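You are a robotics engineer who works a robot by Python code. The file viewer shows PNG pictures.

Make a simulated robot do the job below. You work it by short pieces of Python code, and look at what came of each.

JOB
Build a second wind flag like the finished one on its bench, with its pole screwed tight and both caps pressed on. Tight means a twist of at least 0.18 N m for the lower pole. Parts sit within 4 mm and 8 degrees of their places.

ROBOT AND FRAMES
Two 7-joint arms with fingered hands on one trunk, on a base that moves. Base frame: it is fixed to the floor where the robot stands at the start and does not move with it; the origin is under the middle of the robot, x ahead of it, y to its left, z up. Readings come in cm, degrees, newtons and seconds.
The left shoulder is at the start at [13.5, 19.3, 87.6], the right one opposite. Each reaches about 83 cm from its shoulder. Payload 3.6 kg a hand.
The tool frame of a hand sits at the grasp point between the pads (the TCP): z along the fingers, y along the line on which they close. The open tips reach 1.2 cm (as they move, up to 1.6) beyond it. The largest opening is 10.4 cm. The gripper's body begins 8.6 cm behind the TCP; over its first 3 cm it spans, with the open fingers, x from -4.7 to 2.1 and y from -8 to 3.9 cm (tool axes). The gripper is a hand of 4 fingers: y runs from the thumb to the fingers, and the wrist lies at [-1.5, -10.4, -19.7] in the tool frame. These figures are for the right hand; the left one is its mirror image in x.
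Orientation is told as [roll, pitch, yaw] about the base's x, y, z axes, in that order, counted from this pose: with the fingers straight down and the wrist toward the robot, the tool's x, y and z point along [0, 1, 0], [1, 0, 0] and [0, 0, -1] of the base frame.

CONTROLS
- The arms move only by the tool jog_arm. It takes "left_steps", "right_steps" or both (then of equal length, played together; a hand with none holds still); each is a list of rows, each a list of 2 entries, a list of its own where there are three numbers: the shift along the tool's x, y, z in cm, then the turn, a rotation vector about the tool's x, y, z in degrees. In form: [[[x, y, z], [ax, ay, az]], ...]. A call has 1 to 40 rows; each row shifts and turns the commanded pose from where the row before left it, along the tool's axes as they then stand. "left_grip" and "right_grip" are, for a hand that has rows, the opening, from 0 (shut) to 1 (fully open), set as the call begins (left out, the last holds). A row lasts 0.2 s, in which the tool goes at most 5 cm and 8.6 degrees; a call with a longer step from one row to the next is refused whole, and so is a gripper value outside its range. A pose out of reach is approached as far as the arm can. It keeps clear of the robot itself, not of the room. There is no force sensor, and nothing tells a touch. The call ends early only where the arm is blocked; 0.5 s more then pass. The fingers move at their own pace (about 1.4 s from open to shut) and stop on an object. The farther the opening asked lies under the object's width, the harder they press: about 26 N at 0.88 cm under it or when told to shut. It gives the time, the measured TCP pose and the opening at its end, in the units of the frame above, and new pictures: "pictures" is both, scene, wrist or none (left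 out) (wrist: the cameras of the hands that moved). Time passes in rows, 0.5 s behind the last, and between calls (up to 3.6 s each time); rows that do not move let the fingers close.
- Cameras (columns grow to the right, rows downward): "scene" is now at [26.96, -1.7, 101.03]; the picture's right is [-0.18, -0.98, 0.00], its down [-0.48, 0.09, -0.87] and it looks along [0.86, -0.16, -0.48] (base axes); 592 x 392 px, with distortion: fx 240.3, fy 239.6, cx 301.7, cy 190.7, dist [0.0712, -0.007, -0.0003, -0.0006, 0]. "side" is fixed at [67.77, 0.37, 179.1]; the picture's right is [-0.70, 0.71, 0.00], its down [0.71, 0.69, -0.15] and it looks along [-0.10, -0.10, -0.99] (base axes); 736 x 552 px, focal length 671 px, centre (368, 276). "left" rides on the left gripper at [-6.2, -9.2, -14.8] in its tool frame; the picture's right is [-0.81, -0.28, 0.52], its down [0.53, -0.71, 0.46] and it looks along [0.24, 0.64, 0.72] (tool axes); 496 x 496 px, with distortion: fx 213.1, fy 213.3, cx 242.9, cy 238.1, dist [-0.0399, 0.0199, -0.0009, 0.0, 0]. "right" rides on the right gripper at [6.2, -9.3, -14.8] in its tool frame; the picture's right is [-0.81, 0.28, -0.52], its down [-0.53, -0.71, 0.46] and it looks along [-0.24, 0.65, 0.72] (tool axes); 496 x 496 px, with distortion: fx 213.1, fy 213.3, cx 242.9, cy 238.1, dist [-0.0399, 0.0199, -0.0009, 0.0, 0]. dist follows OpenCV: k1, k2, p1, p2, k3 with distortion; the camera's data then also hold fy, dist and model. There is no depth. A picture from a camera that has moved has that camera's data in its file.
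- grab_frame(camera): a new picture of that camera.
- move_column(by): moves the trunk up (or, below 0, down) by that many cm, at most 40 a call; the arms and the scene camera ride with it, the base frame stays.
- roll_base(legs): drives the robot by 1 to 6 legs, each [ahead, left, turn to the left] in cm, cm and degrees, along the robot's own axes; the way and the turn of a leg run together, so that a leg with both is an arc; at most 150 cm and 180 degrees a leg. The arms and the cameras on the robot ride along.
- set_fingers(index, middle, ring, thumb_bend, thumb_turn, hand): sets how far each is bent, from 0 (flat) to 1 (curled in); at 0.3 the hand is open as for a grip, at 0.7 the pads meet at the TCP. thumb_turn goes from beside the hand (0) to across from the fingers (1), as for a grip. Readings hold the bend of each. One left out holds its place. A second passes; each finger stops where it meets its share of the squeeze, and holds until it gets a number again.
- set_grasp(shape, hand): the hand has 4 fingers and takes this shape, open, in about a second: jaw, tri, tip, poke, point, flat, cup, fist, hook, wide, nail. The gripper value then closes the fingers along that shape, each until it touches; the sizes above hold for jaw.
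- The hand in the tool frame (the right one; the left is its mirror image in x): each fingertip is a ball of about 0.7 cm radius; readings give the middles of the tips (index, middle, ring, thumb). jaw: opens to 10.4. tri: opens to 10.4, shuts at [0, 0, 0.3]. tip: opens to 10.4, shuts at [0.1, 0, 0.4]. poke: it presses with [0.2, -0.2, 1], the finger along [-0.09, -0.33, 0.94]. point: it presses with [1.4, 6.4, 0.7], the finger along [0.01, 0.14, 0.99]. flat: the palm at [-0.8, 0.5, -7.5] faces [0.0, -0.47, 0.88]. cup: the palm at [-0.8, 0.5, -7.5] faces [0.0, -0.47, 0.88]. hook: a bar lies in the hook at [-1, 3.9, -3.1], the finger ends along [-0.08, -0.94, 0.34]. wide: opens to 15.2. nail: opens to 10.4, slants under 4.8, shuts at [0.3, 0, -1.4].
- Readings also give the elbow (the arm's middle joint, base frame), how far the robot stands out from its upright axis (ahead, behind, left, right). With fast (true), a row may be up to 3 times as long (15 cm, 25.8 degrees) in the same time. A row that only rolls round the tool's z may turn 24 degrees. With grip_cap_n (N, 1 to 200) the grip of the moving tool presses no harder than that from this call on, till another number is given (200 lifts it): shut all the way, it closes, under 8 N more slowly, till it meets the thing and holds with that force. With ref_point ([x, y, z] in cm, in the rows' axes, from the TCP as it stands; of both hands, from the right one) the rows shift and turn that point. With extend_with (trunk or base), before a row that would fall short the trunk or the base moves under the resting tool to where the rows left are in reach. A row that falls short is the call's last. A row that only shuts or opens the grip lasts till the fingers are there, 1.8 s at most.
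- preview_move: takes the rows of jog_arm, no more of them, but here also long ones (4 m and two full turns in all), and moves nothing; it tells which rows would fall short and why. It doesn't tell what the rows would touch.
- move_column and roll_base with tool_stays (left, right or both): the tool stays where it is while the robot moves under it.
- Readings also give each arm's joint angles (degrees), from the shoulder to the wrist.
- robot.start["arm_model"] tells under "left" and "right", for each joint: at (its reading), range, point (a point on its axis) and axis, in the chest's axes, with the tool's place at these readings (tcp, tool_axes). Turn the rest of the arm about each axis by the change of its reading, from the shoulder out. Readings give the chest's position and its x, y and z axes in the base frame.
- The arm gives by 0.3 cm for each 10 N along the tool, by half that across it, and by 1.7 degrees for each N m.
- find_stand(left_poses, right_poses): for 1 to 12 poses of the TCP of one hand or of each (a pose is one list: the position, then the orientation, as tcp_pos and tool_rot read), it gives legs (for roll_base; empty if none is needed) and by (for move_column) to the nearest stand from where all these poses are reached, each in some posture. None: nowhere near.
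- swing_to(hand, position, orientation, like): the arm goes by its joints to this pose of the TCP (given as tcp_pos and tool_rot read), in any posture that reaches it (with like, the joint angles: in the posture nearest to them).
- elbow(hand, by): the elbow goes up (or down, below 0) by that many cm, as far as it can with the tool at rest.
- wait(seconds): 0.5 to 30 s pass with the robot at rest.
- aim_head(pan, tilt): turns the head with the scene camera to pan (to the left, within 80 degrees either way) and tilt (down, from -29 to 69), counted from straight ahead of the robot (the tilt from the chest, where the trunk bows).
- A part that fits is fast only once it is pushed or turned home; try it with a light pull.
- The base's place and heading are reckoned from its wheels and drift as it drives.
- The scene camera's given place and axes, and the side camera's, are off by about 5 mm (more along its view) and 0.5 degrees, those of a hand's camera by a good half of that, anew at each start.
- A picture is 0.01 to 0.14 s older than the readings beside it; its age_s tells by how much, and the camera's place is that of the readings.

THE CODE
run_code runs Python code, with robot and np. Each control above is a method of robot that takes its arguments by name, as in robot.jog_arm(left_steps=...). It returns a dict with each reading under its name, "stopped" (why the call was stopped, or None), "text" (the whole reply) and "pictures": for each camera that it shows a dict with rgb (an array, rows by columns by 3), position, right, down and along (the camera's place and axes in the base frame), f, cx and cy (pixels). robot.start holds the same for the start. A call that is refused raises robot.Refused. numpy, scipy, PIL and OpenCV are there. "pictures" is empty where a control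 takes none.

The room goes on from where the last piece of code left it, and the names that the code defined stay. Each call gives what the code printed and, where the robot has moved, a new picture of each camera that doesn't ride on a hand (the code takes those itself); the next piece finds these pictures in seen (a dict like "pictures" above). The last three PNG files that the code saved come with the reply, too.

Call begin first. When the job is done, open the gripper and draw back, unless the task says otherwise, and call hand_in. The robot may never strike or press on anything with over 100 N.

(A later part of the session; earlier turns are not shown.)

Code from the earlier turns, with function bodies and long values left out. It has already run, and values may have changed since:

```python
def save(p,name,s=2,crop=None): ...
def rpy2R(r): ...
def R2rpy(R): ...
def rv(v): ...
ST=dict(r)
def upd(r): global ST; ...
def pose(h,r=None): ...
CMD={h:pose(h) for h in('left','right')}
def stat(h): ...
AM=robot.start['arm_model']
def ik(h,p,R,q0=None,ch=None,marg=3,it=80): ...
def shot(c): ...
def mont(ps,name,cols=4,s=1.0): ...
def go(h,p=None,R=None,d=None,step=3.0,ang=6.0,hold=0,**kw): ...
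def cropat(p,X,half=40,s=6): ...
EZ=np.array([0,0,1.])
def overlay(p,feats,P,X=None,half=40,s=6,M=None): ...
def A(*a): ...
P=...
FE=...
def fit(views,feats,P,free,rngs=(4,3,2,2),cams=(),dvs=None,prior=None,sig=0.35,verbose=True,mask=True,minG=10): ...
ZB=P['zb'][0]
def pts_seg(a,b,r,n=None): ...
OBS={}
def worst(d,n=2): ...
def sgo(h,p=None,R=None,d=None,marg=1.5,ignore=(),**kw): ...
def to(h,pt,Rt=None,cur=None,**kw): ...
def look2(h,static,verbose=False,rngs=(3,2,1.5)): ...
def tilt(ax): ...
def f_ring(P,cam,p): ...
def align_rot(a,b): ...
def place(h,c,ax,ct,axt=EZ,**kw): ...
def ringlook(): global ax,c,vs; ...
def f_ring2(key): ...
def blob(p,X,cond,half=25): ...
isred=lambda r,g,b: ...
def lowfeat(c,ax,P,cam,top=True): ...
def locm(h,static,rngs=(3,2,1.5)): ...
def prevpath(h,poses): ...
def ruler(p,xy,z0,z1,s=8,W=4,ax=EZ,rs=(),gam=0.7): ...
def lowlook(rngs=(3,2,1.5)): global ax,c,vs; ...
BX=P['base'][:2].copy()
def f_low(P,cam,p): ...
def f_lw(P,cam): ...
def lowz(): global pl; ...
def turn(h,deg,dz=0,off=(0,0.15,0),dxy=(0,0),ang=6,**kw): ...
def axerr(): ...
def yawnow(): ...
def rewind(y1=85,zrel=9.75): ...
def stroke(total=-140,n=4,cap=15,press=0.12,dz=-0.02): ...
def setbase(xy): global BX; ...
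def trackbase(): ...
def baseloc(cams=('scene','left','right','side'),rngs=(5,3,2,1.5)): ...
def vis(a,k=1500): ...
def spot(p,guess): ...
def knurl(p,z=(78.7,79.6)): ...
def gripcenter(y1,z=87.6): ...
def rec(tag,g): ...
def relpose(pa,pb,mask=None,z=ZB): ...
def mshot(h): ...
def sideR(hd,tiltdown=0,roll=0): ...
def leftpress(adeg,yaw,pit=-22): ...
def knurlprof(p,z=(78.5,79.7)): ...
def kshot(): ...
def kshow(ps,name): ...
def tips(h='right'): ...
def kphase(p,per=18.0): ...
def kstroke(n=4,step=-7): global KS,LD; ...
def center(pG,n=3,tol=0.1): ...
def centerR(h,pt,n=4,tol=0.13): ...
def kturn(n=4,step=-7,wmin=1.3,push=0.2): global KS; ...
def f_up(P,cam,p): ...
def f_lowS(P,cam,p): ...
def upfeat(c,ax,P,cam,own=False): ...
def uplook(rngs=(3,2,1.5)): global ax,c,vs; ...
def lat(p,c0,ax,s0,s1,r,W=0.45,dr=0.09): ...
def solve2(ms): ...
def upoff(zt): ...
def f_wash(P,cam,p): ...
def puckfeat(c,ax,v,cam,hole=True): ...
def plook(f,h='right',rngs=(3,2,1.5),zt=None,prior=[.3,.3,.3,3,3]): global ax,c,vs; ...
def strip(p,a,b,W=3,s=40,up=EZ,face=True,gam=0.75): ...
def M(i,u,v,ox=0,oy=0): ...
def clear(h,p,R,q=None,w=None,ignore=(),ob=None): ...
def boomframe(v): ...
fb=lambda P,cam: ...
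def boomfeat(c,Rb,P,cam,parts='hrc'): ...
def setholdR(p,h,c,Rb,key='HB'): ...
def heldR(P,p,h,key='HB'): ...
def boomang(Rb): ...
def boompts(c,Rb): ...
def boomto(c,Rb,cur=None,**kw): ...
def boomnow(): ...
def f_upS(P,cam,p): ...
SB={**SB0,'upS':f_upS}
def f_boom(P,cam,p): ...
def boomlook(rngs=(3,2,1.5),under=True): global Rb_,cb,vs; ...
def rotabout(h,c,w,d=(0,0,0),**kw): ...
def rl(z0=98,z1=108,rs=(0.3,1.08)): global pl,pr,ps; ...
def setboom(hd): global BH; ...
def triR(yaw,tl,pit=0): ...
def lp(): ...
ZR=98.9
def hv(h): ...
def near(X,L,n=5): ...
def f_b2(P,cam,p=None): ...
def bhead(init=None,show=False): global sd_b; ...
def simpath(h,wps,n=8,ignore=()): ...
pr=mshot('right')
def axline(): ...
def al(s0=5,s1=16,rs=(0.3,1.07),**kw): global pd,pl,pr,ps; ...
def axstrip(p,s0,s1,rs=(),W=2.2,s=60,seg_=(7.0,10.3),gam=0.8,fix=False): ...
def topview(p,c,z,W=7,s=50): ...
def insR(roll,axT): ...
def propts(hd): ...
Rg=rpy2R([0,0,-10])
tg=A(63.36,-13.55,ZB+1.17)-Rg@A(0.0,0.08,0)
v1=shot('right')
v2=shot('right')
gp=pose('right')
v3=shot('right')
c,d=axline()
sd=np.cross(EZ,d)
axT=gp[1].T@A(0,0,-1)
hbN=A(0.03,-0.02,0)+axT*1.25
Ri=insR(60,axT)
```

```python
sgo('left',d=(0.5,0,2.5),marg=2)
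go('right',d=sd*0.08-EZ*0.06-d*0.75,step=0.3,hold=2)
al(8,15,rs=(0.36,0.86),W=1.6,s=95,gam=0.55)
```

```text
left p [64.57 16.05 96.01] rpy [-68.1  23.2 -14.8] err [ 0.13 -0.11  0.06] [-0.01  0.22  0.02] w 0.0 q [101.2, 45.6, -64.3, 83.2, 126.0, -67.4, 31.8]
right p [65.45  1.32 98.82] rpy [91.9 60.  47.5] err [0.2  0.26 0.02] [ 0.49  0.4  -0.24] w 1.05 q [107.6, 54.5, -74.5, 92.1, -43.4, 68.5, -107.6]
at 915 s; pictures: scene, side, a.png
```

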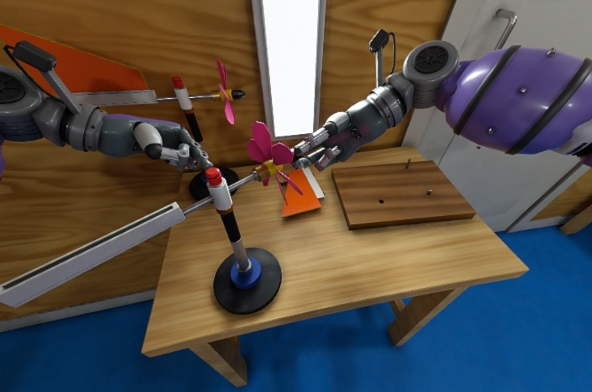

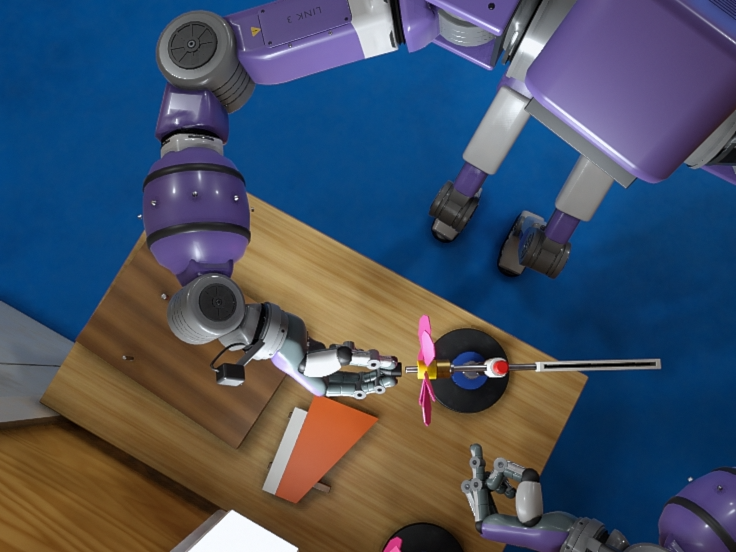

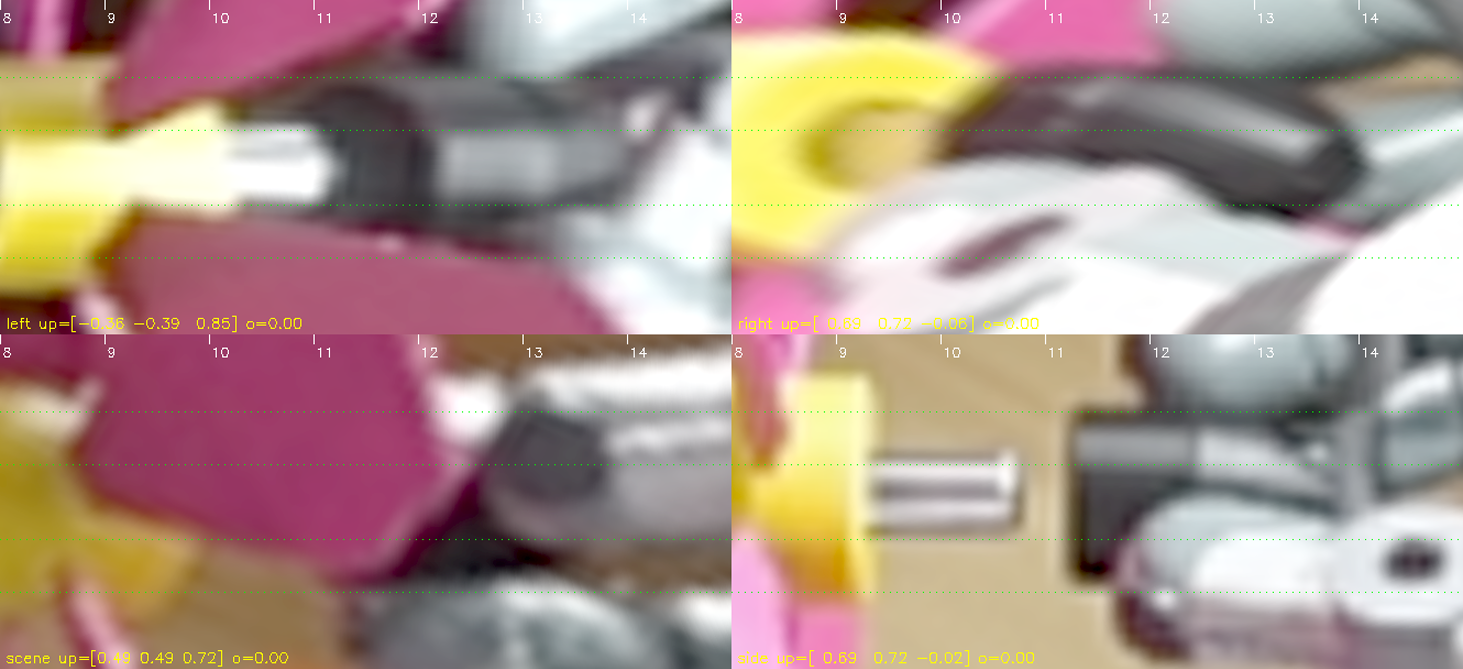

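```python
go('right',d=-d*0.95+EZ*0.02,step=0.12,hold=1)
al(8,15,rs=(0.36,0.86),W=1.6,s=95,gam=0.55);print(bhead(),tips())
```

```text
right p [64.62  2.05 98.7 ] rpy [91.9 60.  47.7] err [ 0.05  0.33 -0.13] [ 0.49  0.4  -0.04] w 1.05 q [107.4, 54.4, -74.5, 94.0, -44.0, 67.0, -106.2]
-44.26 idx [0.9  1.23 0.41] mid [-0.79  1.22  0.4 ] th [-0.02 -1.43  0.32]
at 917 s; pictures: scene, side, a.png
```

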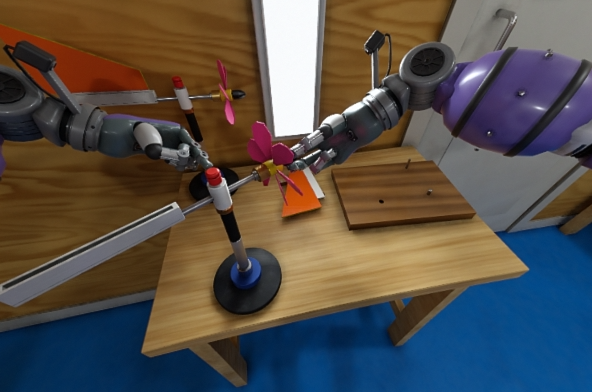

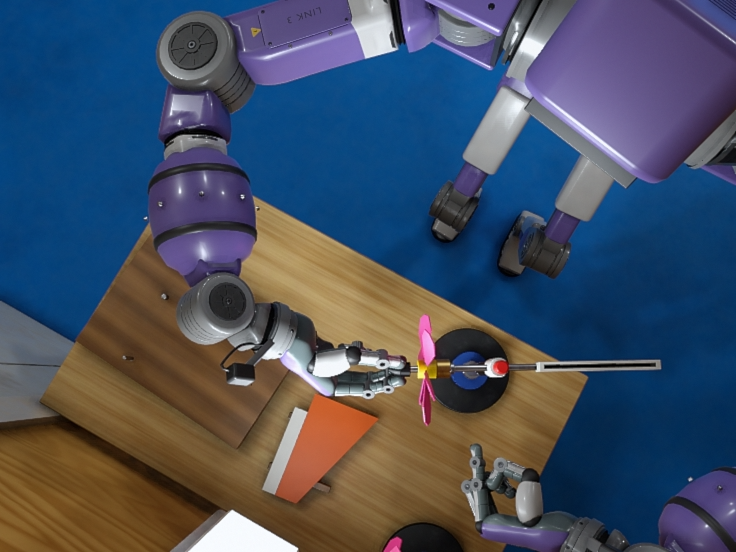

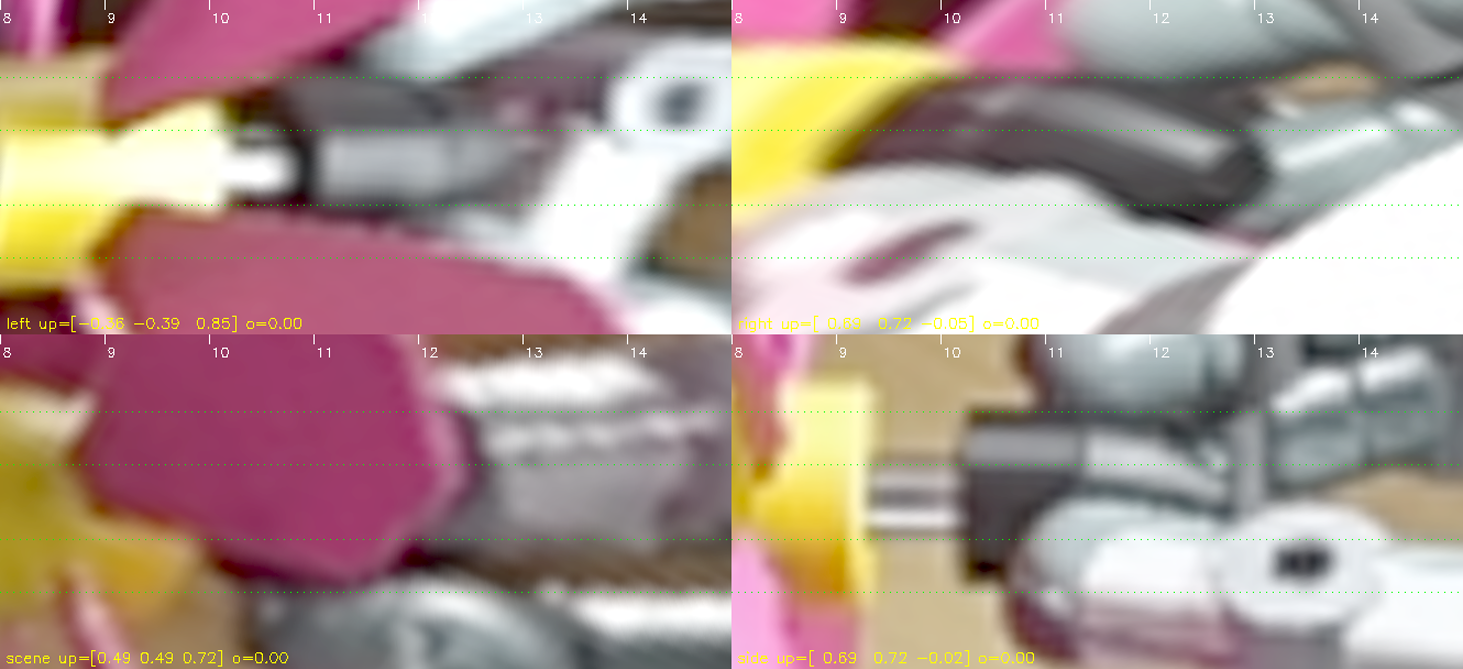

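```python
c,d=axline();sd=np.cross(EZ,d)
go('right',d=-d*0.65,step=0.12,hold=1)
al(8,15,rs=(0.36,0.86),W=1.6,s=95,gam=0.55);print(bhead(),tips())
setboom(P['bh'][3]);c,d=axline();sd=np.cross(EZ,d)
rear=c-d*18.97+EZ*0.3;print(rear,tips('left'))
for tl in (0,15):
  for ro in (-150,-120,-90,-60,-30,0):
    R=sideR(P['bh'][3])@rv([0,0,ro]);R=rv(sd*tl)@R;p=rear-R@A(-0.2,-0.1,1.0)
    w=[((58,27,101),CMD['left'][1]),(p-d*6+EZ*5,R),(p-d*3,R),(p,R)];print(tl,ro,R2rpy(R).round())
    q=ST['left_joint angles'];q,e=ik('left',p,R,q);print('   ',q.round(),round(e,2),worst(clear('left',p,R,q,ignore=('boom',))))
```

```text
right p [64.33  2.43 98.8 ] rpy [91.9 60.  47.5] err [ 0.23  0.25 -0.04] [ 0.49  0.4  -0.24] w 1.05 q [107.4, 54.2, -74.5, 95.0, -44.5, 66.1, -105.3]
-43.93 idx [0.9  1.23 0.41] mid [-0.79  1.22  0.4 ] th [-0.02 -1.43  0.32]
[42.5  23.4  99.48] idx [-0.18  0.01  0.28] mid [ 0.89 -0.4  -4.71] th [-0.59 -0.33 -4.1 ]
0 -150 [-90. -30.  46.]
    [ 159.  144. -144.  141.  161.  -26.  -44.] 2.85 [('stud', 18.2), ('bench', 18.8)]
0 -120 [-90. -60.  46.]
    [ 167.  144. -144.  136.  161.  -40.  -67.] 4.16 [('bench', 16.3), ('stud', 18.3)]
solution.py:74: UserWarning: Gimbal lock detected. Setting third angle to zero since it is not possible to uniquely determine all angles.
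0 -90 [-44. -90.   0.]
    [  2.  26.  28. 124. 161. -64. -93.] 0.0 [('bench', 15.0), ('stud', 18.3)]
0 -60 [  90.  -60. -134.]
    [  10.   34.   26.  119.  160.  -78. -115.] 0.0 [('bench', 16.7), ('stud', 18.3)]
0 -30 [  90.  -30. -134.]
    [  14.   45.   25.  117.  158.  -86. -139.] 0.0 [('stud', 18.4), ('bench', 19.7)]
0 0 [  90.    0. -134.]
    [-13.  70.  35. 120. 161. -79. 169.] 3.36 [('stud', 18.3), ('bench', 23.9)]
15 -150 [-73. -29.  38.]
    [ 155.  143. -138.  141.  153.  -27.  -40.] 3.16 [('stud', 18.3), ('bench', 20.6)]
15 -120 [-62. -57.  22.]
    [ 160.  144. -141.  140.  161.  -36.  -71.] 0.03 [('stud', 18.3), ('bench', 20.1)]
15 -90 [  0. -75. -44.]
    [ 167.  141. -144.  134.  161.  -51.  -95.] 1.84 [('stud', 18.4), ('bench', 20.4)]
15 -60 [  62.  -57. -110.]
    [   7.   42.   33.  124.  154.  -72. -104.] 0.0 [('stud', 18.1), ('bench', 21.4)]
15 -30 [  73.  -29. -125.]
    [  11.   53.   30.  121.  154.  -82. -128.] 0.0 [('stud', 17.8), ('bench', 24.2)]
15 0 [  75.    0. -134.]
    [ 124.  103. -104.  124.  161.  -74.  169.] 5.38 [('stud', 17.8), ('bench', 24.1)]
at 918 s; pictures: scene, side, a.png
```

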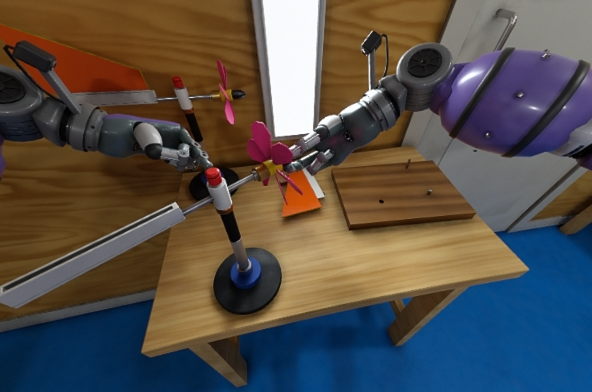

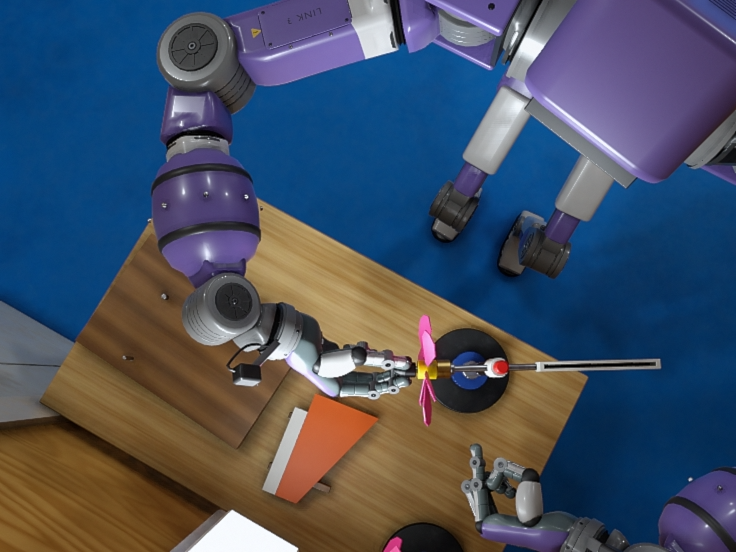

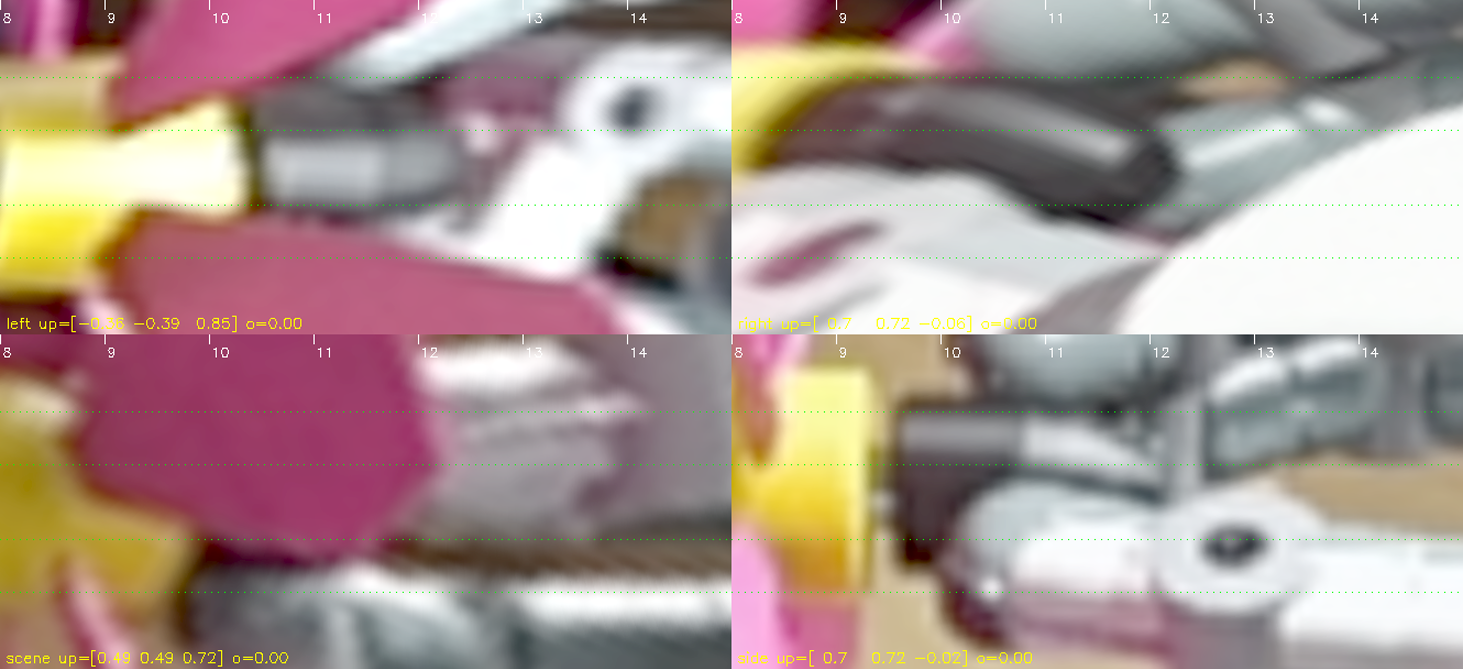

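```python
import warnings;warnings.filterwarnings('ignore')
def bestik(h,p,R,q0s):
    best=None;rg=np.array(AM[h]['range'])
    for q0 in q0s:
        q,e=ik(h,p,R,q0,marg=8);m=np.minimum(q-rg[:,0],rg[:,1]-q).min()
        if best is None or (m-10*e)>best[0]: best=(round(m-10*e,1),q.round())
    return best
for hd in(-70,-80):
  setboom(hd);dd=hv(hd);rear=A(*BX,ZR)-dd*18.97+EZ*0.4
  for tl in (0,15):
    for ro in (-120,-90,-60,-30,0,30):
        R=rv(np.cross(EZ,dd)*tl)@sideR(hd)@rv([0,0,ro]);p=rear-R@A(-0.2,-0.1,1.0)
        b=bestik('left',p,R,[ST['left_joint angles'],[60,50,-30,110,120,-60,-60]]);print(hd,tl,ro,b,worst(clear('left',p,R,b[1],ignore=('boom',))))
  R=sideR(hd+180)@rv([0,0,60]);print('right',bestik('right',A(*BX,ZR)+dd*10.8,R,[ST['right_joint angles']]))
setboom(P['bh'][3])
```

```text
-70 0 -120 (np.float64(8.2), array([ 27.,  36.,  16., 102., 156., -68., -52.])) [('bench', 15.6), ('stud', 18.3)]
-70 0 -90 (np.float64(8.1), array([ 41.,  30.,  14.,  90., 156., -88., -73.])) [('bench', 12.7), ('stud', 18.3)]
-70 0 -60 (np.float64(8.0), array([  52.,   31.,    9.,   80.,  156., -106.,  -95.])) [('bench', 12.2), ('stud', 18.3)]
-70 0 -30 (np.float64(-21.0), array([  55.,   42.,   -1.,   86.,  156., -107., -128.])) [('bench', 17.7), ('stud', 18.4)]
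-70 0 0 (np.float64(-22.5), array([  64.,   59.,  -21.,   89.,  156., -107., -164.])) [('fin', 18.3), ('stud', 18.3)]
-70 0 30 (np.float64(8.0), array([ 104.,   72.,  -74.,   88.,  156., -104.,  149.])) [('stud', 18.2), ('fin', 18.4)]
-70 15 -120 (np.float64(8.2), array([ 24.,  50.,  15., 105., 156., -63., -54.])) [('stud', 18.3), ('bench', 21.7)]
-70 15 -90 (np.float64(8.1), array([ 40.,  45.,   8.,  94., 156., -84., -76.])) [('stud', 18.4), ('bench', 18.7)]
-70 15 -60 (np.float64(8.0), array([  54.,   45.,   -1.,   84.,  156., -102.,  -98.])) [('stud', 18.1), ('bench', 18.9)]
-70 15 -30 (np.float64(-7.4), array([  64.,   54.,  -16.,   85.,  156., -107., -129.])) [('stud', 17.8), ('fin', 18.7)]
-70 15 0 (np.float64(-9.6), array([  86.,   66.,  -46.,   88.,  155., -107., -164.])) [('fin', 17.4), ('stud', 17.8)]
-70 15 30 (np.float64(11.4), array([ 120.,   72.,  -85.,   91.,  149., -104.,  160.])) [('fin', 17.7), ('stud', 18.1)]
right (np.float64(14.7), array([109.,  76., -81., 129., -66.,  35., -71.]))
-80 0 -120 (np.float64(8.1), array([ 43.,  37.,   6.,  87., 156., -78., -48.])) [('bench', 14.8), ('stud', 18.3)]
-80 0 -90 (np.float64(8.2), array([ 56.,  30.,   5.,  73., 156., -99., -70.])) [('bench', 11.8), ('stud', 18.3)]
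-80 0 -60 (np.float64(-20.3), array([  60.,   31.,    2.,   73.,  156., -107.,  -93.])) [('bench', 12.9), ('fin', 16.2)]
-80 0 -30 (np.float64(-53.8), array([  63.,   42.,  -10.,   80.,  156., -107., -128.])) [('fin', 12.6), ('wall', 16.8)]
-80 0 0 (np.float64(-57.2), array([  76.,   57.,  -33.,   83.,  156., -107., -164.])) [('fin', 11.4), ('wall', 16.3)]
-80 0 30 (np.float64(-15.3), array([ 119.,   64.,  -92.,   78.,  156., -107.,  141.])) [('fin', 12.0), ('stud', 18.2)]
-80 15 -120 (np.float64(8.3), array([ 45.,  51.,  -2.,  90., 156., -75., -52.])) [('stud', 18.3), ('fin', 19.5)]
-80 15 -90 (np.float64(8.1), array([ 59.,  43.,  -6.,  76., 156., -96., -74.])) [('bench', 18.3), ('stud', 18.4)]
-80 15 -60 (np.float64(-11.4), array([  67.,   43.,  -13.,   73.,  156., -107.,  -98.])) [('fin', 15.4), ('stud', 18.1)]
-80 15 -30 (np.float64(-41.5), array([  77.,   53.,  -31.,   79.,  156., -107., -133.])) [('fin', 11.9), ('wall', 16.8)]
-80 15 0 (np.float64(-45.8), array([  98.,   62.,  -58.,   83.,  155., -107., -164.])) [('fin', 10.9), ('wall', 16.4)]
-80 15 30 (np.float64(0.0), array([ 142.,   58., -118.,   78.,  156., -107.,  142.])) [('fin', 11.5), ('wall', 18.0)]
right (np.float64(-7.5), array([120.,  79., -95., 136., -78.,  28., -55.]))
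at 918 s; pictures: none, as the robot has not moved
```

```python
c,d=axline();sd=np.cross(EZ,d)
out=[]
for s in(-7,-10):
  pc_=c+d*s+EZ*0.45
  cands=[]
  for sg in(1,-1):
    for tl in (-45,-30,-15,0,15,30,45,60):
        z=rv(sd*-tl)@A(0,0,-1);y=sd*sg;cands.append(('lat',sg,tl,np.c_[np.cross(y,z),y,z]))
  for hd in(-134,-120,-105,-90,46,30,15,0):
    for sg in(1,-1):
        z=hv(hd);y=EZ*sg;cands.append(('vert',sg,hd,np.c_[np.cross(y,z),y,z]))
  for n,sg,a,R in cands:
    b=bestik('left',pc_,R,[ST['left_joint angles'],[120,50,-80,110,90,-80,60]])
    if b[0]>8: print(s,n,sg,a,R2rpy(R).round(),b[0],b[1],worst(clear('left',pc_,R,b[1],ignore=('boom',))))
```

```text
-7 lat 1 -30 [30.  0. 46.] 8.4 [ 162.   13. -112.  120.  102. -106.  113.] [('stud', 2.9), ('nprop', 5.9)]
-7 lat 1 -15 [15.  0. 46.] 8.5 [ 156.   24. -102.  129.   94. -106.  122.] [('stud', 4.6), ('nprop', 9.2)]
-7 lat -1 -30 [ -30.   -0. -134.] 8.9 [ 145.   20. -113.   85.  150. -106.  -81.] [('stud', 0.9), ('nprop', 4.9)]
-7 lat -1 -15 [ -15.    0. -134.] 10.3 [ 133.   31.  -90.   93.  138. -105.  -76.] [('stud', 2.8), ('nprop', 7.6)]
-7 lat -1 0 [   0.    0. -134.] 9.1 [ 117.   37.  -65.  102.  128. -106.  -74.] [('stud', 3.2), ('nprop', 9.9)]
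-7 lat -1 15 [  15.    0. -134.] 18.5 [112.  45. -60. 109. 127. -96. -84.] [('stud', 3.2), ('nprop', 10.8)]
-7 lat -1 30 [  30.    0. -134.] 28.4 [108.  55. -58. 116. 129. -85. -96.] [('stud', 3.4), ('nprop', 11.0)]
-7 lat -1 45 [  45.    0. -134.] 23.5 [ 103.   64.  -57.  120.  134.  -72. -113.] [('stud', 3.8), ('nprop', 11.4)]
-7 lat -1 60 [  60.    0. -134.] 20.7 [  69.   59.  -22.  123.  129.  -74. -120.] [('stud', 4.3), ('nprop', 11.9)]
-7 vert -1 -134 [-46.  90.   0.] 9.0 [ 117.   43.  -82.   87.  138. -106.   83.] [('stud', 4.8), ('fin', 9.2)]
-7 vert -1 -120 [-60.  90.   0.] 19.3 [115.  51. -79.  95. 139. -96.  92.] [('stud', 5.1), ('fin', 11.8)]
-7 vert -1 -105 [-75.  90.   0.] 26.1 [112.  60. -77. 105. 138. -83. 102.] [('stud', 5.1), ('nprop', 12.8)]
-7 vert 1 -90 [-90. -90.   0.] 8.1 [ 48.  26. -10.  96. 156. -84. -75.] [('stud', 4.0), ('bench', 8.0)]
-7 vert -1 -90 [-90.  90.   0.] 27.8 [110.  69. -75. 116. 135. -70. 112.] [('stud', 5.1), ('nprop', 12.8)]
-10 lat 1 -15 [15.  0. 46.] 8.7 [ 158.   29. -103.  135.   95. -106.  123.] [('stud', 7.0), ('nprop', 10.7)]
-10 lat -1 -30 [ -30.   -0. -134.] 9.3 [ 146.   26. -113.   91.  149. -106.  -80.] [('stud', 2.5), ('nprop', 7.5)]
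-10 lat -1 -15 [ -15.    0. -134.] 10.0 [ 133.   37.  -90.   99.  139. -105.  -76.] [('stud', 4.8), ('nprop', 10.5)]
-10 lat -1 0 [   0.    0. -134.] 9.1 [ 116.   43.  -64.  106.  130. -106.  -75.] [('stud', 6.1), ('nprop', 12.9)]
-10 lat -1 15 [  15.    0. -134.] 18.0 [111.  51. -59. 113. 130. -97. -85.] [('stud', 6.2), ('nprop', 13.8)]
-10 lat -1 30 [  30.    0. -134.] 25.7 [107.  61. -57. 118. 132. -85. -99.] [('stud', 6.4), ('nprop', 14.0)]
-10 lat -1 45 [  45.    0. -134.] 21.7 [  79.   60.  -27.  122.  129.  -85. -107.] [('stud', 6.7), ('nprop', 14.4)]
-10 lat -1 60 [  60.    0. -134.] 19.5 [  63.   65.  -17.  124.  135.  -75. -125.] [('stud', 7.3), ('nprop', 14.9)]
-10 vert -1 -134 [-46.  90.   0.] 8.4 [ 117.   48.  -83.   91.  139. -107.   82.] [('stud', 7.5), ('fin', 10.3)]
-10 vert -1 -120 [-60.  90.   0.] 18.1 [115.  56. -80.  98. 140. -97.  90.] [('stud', 8.1), ('fin', 13.3)]
-10 vert -1 -105 [-75.  90.   0.] 25.2 [111.  65. -76. 108. 139. -85. 100.] [('stud', 8.1), ('nprop', 15.8)]
-10 vert -1 -90 [-90.  90.   0.] 26.3 [110.  75. -75. 118. 137. -72. 109.] [('stud', 8.1), ('nprop', 15.8)]
at 918 s; pictures: none, as the robot has not moved
```

```python
Rl=rpy2R([30,0,P['bh'][3]-90]);pch=c-d*10+EZ*0.5
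wl=[((62,22,104),CMD['left'][1]),((54,26,111),rpy2R([-10,0,-80])),(pch+EZ*8,Rl),(pch+EZ*4,Rl)]
simpath('left',wl);r=prevpath('left',wl)
```

```text
[ 62.  22. 104.] rot 0 e 0.02 [108.  52. -60.  81. 131. -78.  34.] [('nprop', 6.1), ('fin', 7.7), ('boom', 7.9)]
[ 54.  26. 111.] rot 96 e 0.00 [ 122.   45.  -49.   84.  124. -112.  -36.] [('fin', 9.2), ('boom', 10.9), ('stud', 11.9)]
[ 48.96  17.18 107.57] rot 66 e 0.00 [ 103.   47.  -32.  112.  132. -102.  -81.] [('boom', 5.7), ('stud', 9.0), ('nprop', 14.6)]
[ 48.96  17.18 103.57] rot 0 e 0.00 [  97.   49.  -32.  116.  128. -100.  -85.] [('boom', 1.7), ('stud', 6.9), ('nprop', 14.0)]
17 every row is in reach
at 918 s; pictures: scene, side
```

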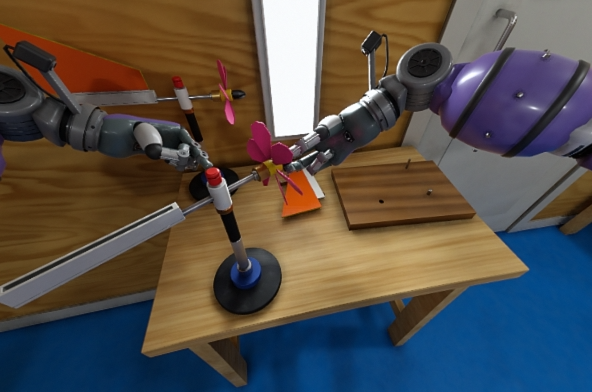

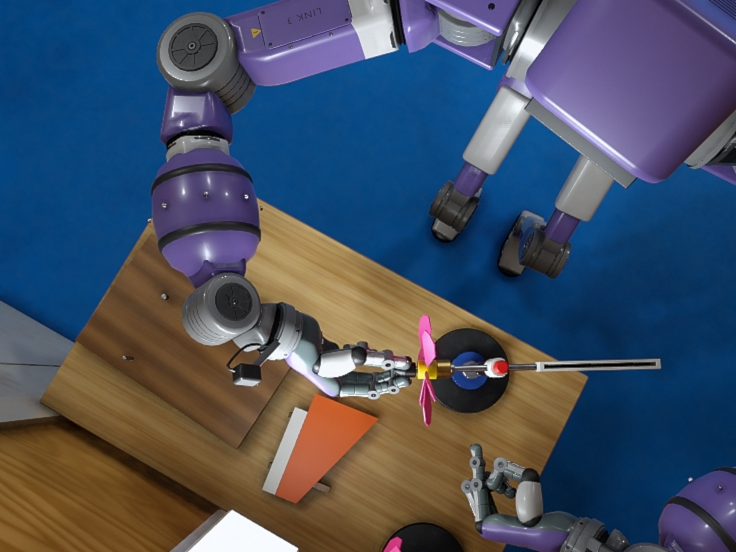

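```python
go('right',d=-d*0.08,hold=0,quiet=True)
go('right',hold=2,grip=0.25)
go('right',d=d*2,step=0.4,quiet=True);go('right',d=d*5,step=1.2,hold=1)
print(bhead());c,d=axline();sd=np.cross(EZ,d);setboom(P['bh'][3])
Rl=rpy2R([30,0,P['bh'][3]-90]);pch=c-d*10+EZ*0.5
sgo('left',*wl[0],marg=2);sgo('left',(54,26,111),rpy2R([5,0,-80]),marg=2)
upd(robot.set_grasp(shape='tri',hand='left'))
sgo('left',pch+EZ*8,Rl,marg=2,grip=0.3,cap=4)
to('left',pch+EZ*3.2-Rl[:,2]*0.25,Rl,step=1,hold=2);print(tips('left'))
pl=shot('left');pd=shot('side');ps=shot('scene')
mont([axstrip(pd,8,15,(0.86,),W=1.6,s=95,gam=0.6),pl],'a.png',2,1.3)
```

```text
right p [64.06  2.48 98.81] rpy [91.9 60.  47.6] err [ 0.01  0.25 -0.03] [ 0.49  0.4  -0.14] w 2.51 q [107.3, 54.3, -74.5, 95.3, -44.5, 65.9, -105.3]
right p [69.04 -2.28 98.78] rpy [91.9 59.9 47.6] err [-0.05  0.35  0.03] [ 0.56  0.33 -0.14] w 2.51 q [108.4, 53.7, -74.2, 80.9, -41.2, 76.8, -114.2]
-44.31
left p [ 61.86  22.25 103.93] rpy [-68.1  23.  -14.6] err [-0.14  0.25 -0.07] [-0.06  0.03  0.22] w 0.0 q [108.9, 52.4, -61.1, 81.4, 131.6, -78.4, 33.9]
left p [ 54.12  25.93 111.14] rpy [  5.1   0.  -80.2] err [ 0.12 -0.07  0.14] [ 0.02 -0.1  -0.2 ] w 0.0 q [122.2, 51.7, -47.5, 95.1, 120.3, -102.4, -41.3]
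left p [ 49.02  16.99 107.57] rpy [  30.1    0.1 -134.3] err [ 0.02 -0.23 -0.  ] [ 0.   -0.14  0.01] w 3.28 q [105.3, 48.8, -36.4, 112.5, 133.0, -99.6, -83.7]
left p [ 48.9   17.48 103.05] rpy [  30.     0.1 -134.3] err [ 0.   -0.07  0.06] [ 0.07 -0.21  0.01] w 3.28 q [97.3, 51.8, -35.9, 115.9, 129.3, -97.5, -88.8]
idx [-0.81  2.2   0.42] mid [0.9  2.27 0.4 ] th [ 0.03 -2.35  0.35]
at 933 s; pictures: scene, side, a.png
```

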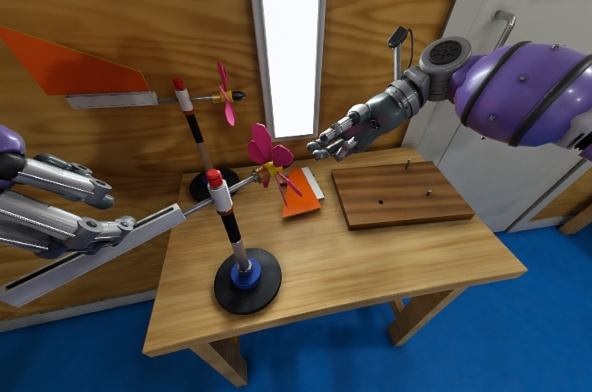

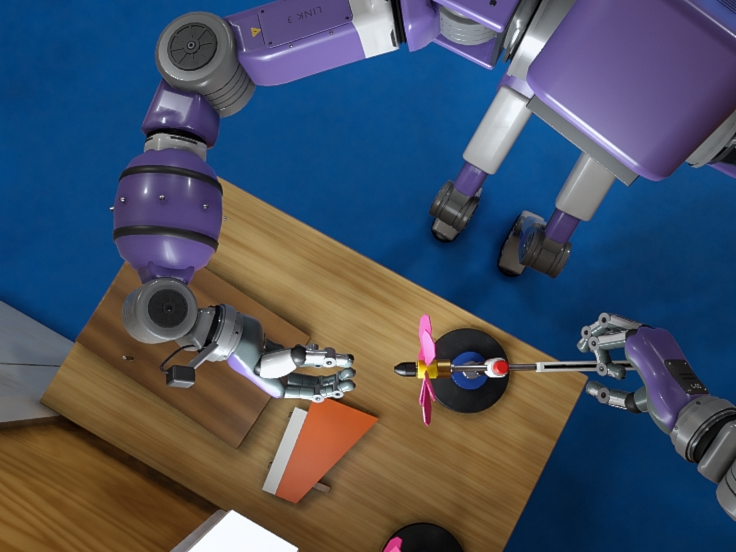

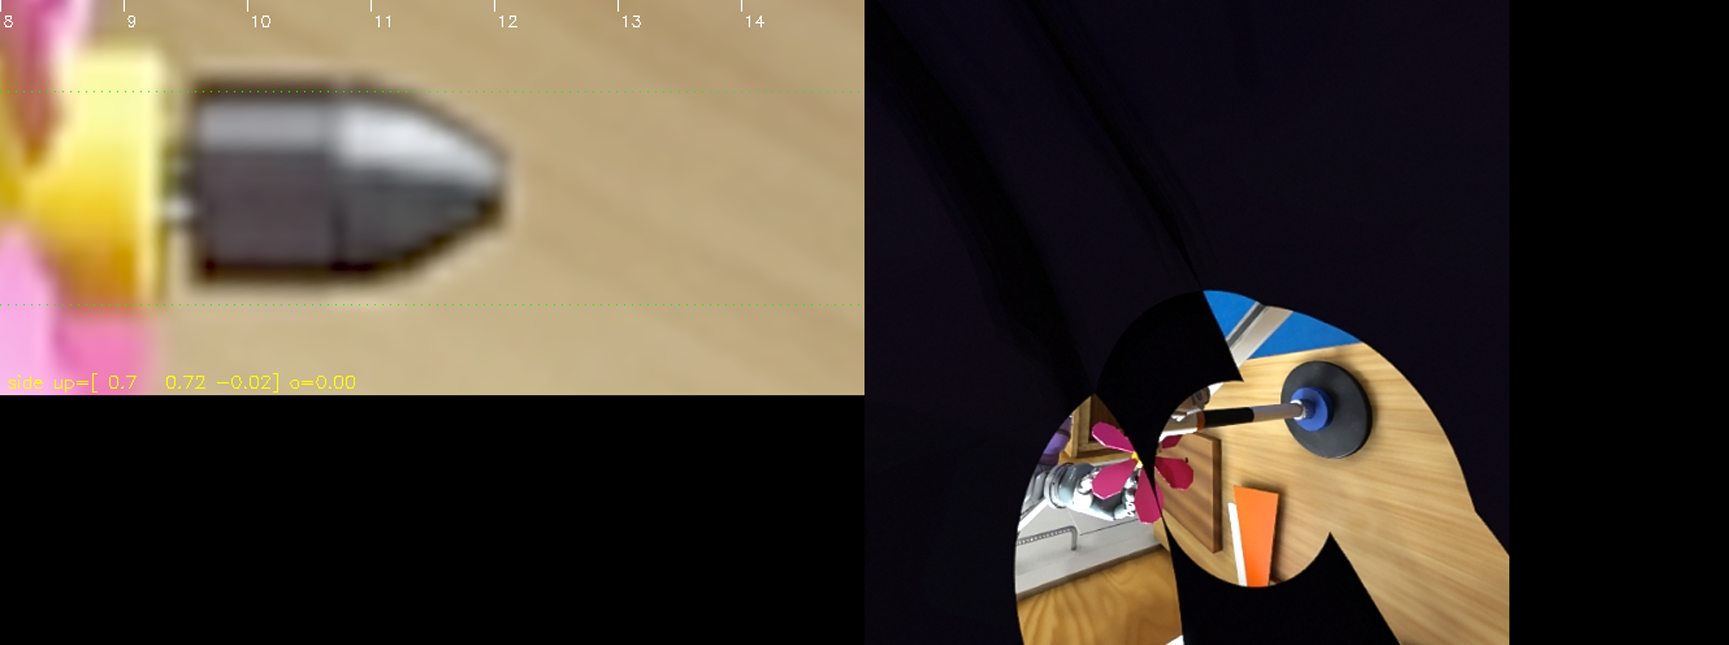

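```python
Rl=rpy2R([42,0,P['bh'][3]-90])
to('left',pch+EZ*3.2-Rl[:,2]*0.25,Rl,step=1,hold=1)
print(ST['left_elbow']);upd(robot.elbow(hand='left',by=4));stat('left');print(ST['left_elbow'])
pl=shot('left');save(pl,'a.png',1.4)
```

```text
left p [ 49.    17.32 103.  ] rpy [  41.9   -0.3 -134.2] err [ 0.12 -0.09  0.1 ] [-0.08  0.08  0.16] w 3.28 q [88.2, 57.7, -29.9, 119.5, 131.2, -88.8, -100.2]
[26.46, 44.51, 102.55]
left p [ 49.03  17.27 103.02] rpy [  41.9   -0.2 -134.2] err [ 0.15 -0.14  0.12] [-0.01  0.01  0.16] w 3.28 q [99.6, 64.8, -46.4, 119.5, 136.5, -81.7, -107.1]
[24.57, 45.8, 106.64]
at 935 s; pictures: scene, side, a.png
```

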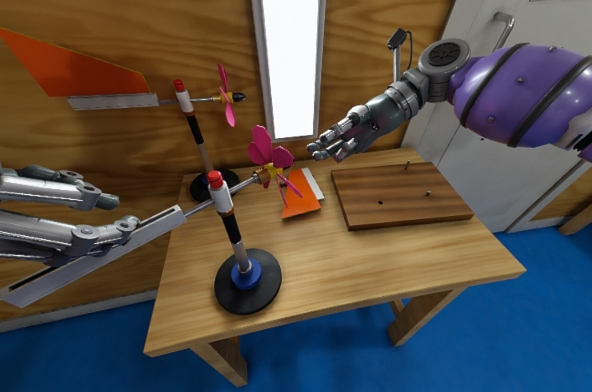

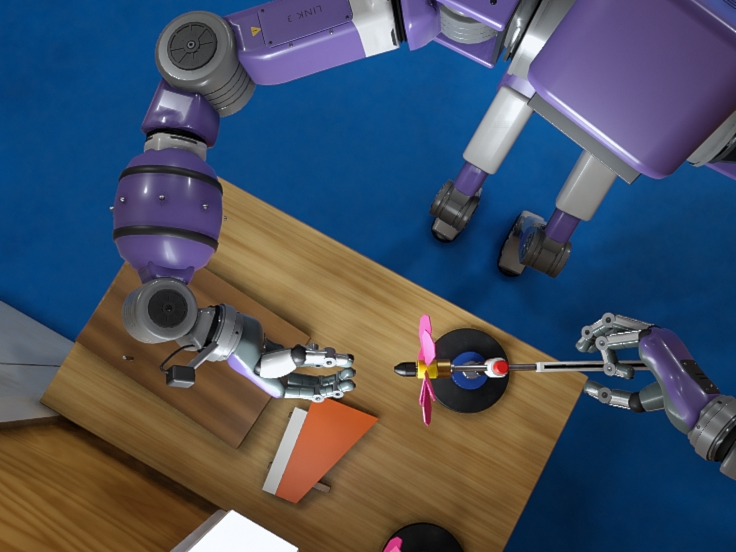

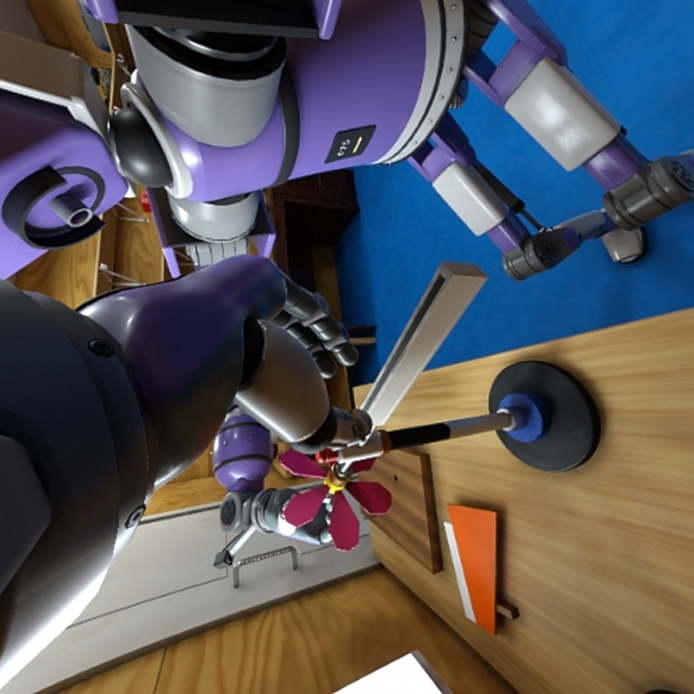

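```python
tg=pch-Rl@A(0,-0.02,0.25)
to('left',tg+EZ*1.5,step=0.6,hold=1);centerR('left',tg+EZ*1.3)
to('left',tg,step=0.4,hold=1);centerR('left',tg)
go('left',hold=12,grip=0,cap=4);print(tips('left'))
go('left',hold=3,grip=0,cap=10);print(tips('left'))
go('left',hold=3,grip=0,cap=20);print(tips('left'))
print(bhead())
pl=shot('left');ps=shot('scene');mont([cropat(pl,pch,60,5),cropat(ps,pch,60,5)],'a.png',2,1.1)
```

```text
left p [ 48.91  17.34 101.19] rpy [  41.9   -0.3 -134.2] err [ 0.18 -0.12  0.05] [-0.08  0.08  0.16] w 3.28 q [96.6, 65.9, -46.6, 120.5, 135.3, -80.5, -109.3]
err [-0.07  0.02  0.02]
left p [48.99 17.31 99.62] rpy [  41.9   -0.3 -134.2] err [ 0.06 -0.01 -0.06] [-0.08  0.08  0.16] w 3.28 q [94.3, 66.0, -47.1, 121.0, 133.7, -79.2, -110.9]
err [ 0.06 -0.04 -0.07]
left p [48.92 17.3  99.7 ] rpy [  41.8   -0.3 -134.3] err [ 0.08 -0.04 -0.09] [-0.01  0.15  0.06] w 0.54 q [94.3, 66.2, -47.0, 121.2, 133.8, -79.3, -110.7]
idx [-0.89  0.57  0.49] mid [0.94 0.78 0.38] th [ 0.03 -1.48  0.28]
left p [48.91 17.3  99.7 ] rpy [  41.8   -0.3 -134.3] err [ 0.07 -0.04 -0.09] [-0.01  0.15  0.06] w 0.41 q [94.3, 66.2, -47.0, 121.2, 133.8, -79.3, -110.7]
idx [-0.85  0.63  0.47] mid [0.94 0.67 0.42] th [ 0.03 -1.48  0.28]
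left p [48.94 17.28 99.72] rpy [  41.9   -0.2 -134.3] err [ 0.1  -0.06 -0.07] [-0.01  0.01  0.06] w 0.27 q [94.4, 66.1, -47.0, 121.2, 133.8, -79.3, -110.7]
idx [-0.76  0.51  0.41] mid [1.06 0.54 0.36] th [ 0.03 -1.44  0.24]
-44.13
at 946 s; pictures: scene, side, a.png
```

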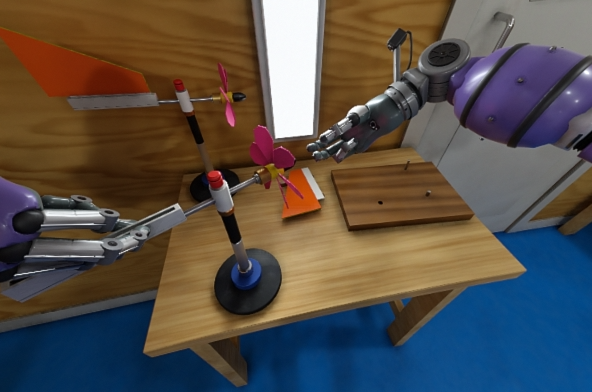

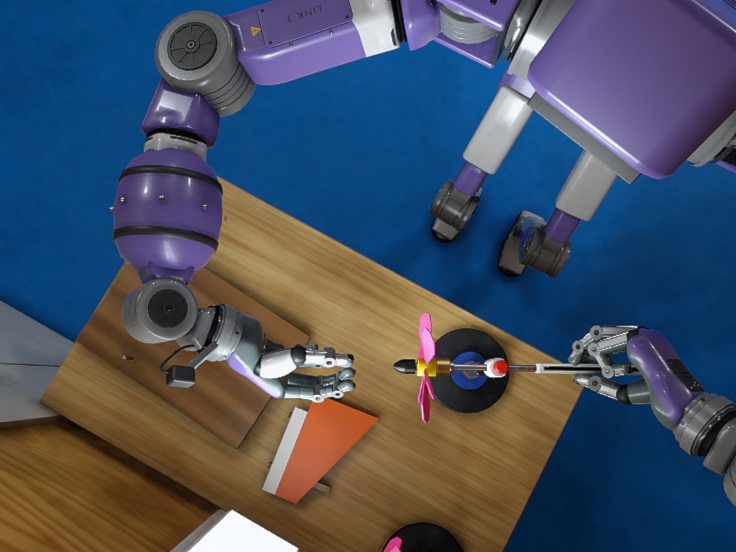

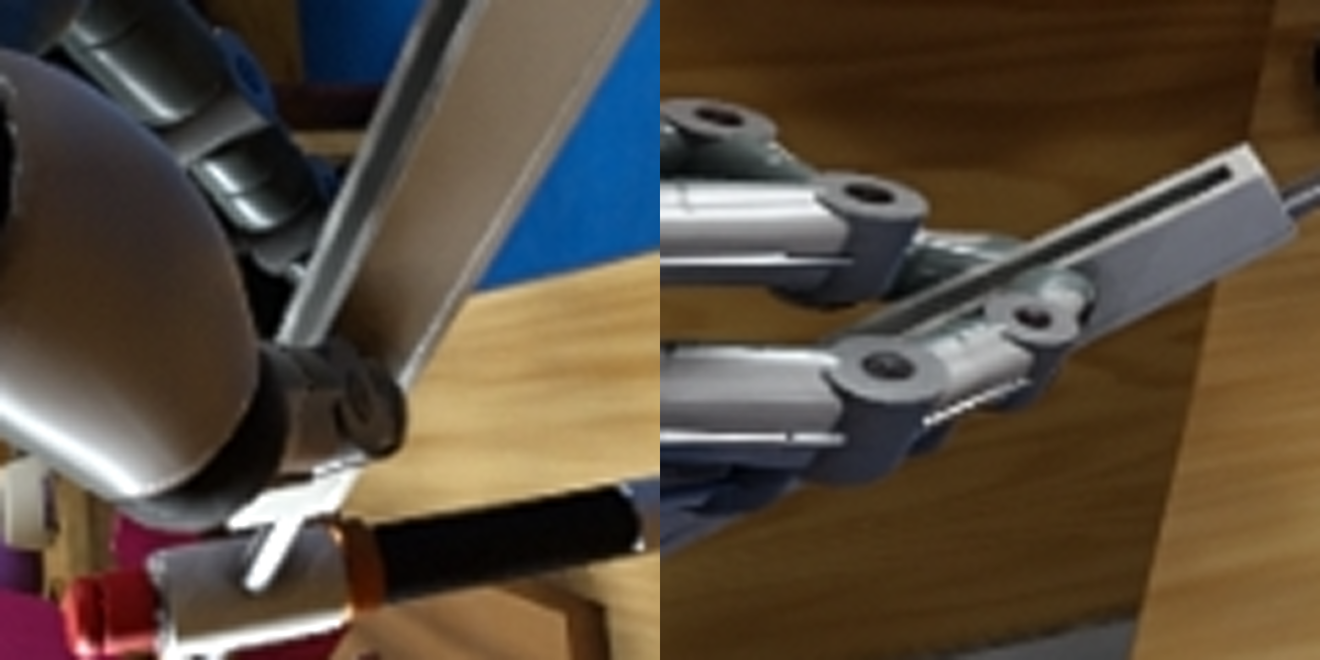

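```python
def nosehead():
    pd=shot('side');c,d=axline();o,w,rr=lat(pd,c,d,9.8,10.8,0.84,W=0.7,dr=0.04)
    o=o*np.sign(w@np.cross(EZ,d))-0.1   # the side camera shows the pole 0.1 to this side
    P['bh'][3]+=np.degrees(o/10.3);return round(float(P['bh'][3]),2),round(float(rr),2)
print(nosehead(),nosehead());c,d=axline();sd=np.cross(EZ,d);setboom(P['bh'][3])
Ri=insR(60,A(0,0,1.));pN=c+d*(9.75+1.3)-Ri@A(0.03,0.05,0)
to('right',pN+d*3.5,Ri,step=0.8,hold=1);centerR('right',pN+d*2.6)
def al2(s0,s1,rs=(0.86,),**kw):
    global pl,pr,ps,pd
    pl=shot('left');pr=shot('right');ps=shot('scene');fit([ps],SB,P,[],rngs=(3,2,1.5),dvs=(0.15,0.15),verbose=False);pd=shot('side')
    mont([axstrip(p,s0,s1,rs,**kw) for p in(pl,pr,ps,pd)],'a.png',2,1.1)
al2(8,16,W=2.4,s=80,gam=0.7)
```

```text
(-46.02, 0.87) (-46.02, 0.87)
right p [66.35 -0.36 98.59] rpy [90.8 59.9 45.1] err [ 0.05  0.27 -0.19] [0.43 0.03 0.28] w 2.51 q [106.9, 56.3, -75.0, 90.8, -43.0, 68.8, -109.6]
err [0.08 0.04 0.03]
at 948 s; pictures: scene, side, a.png
```

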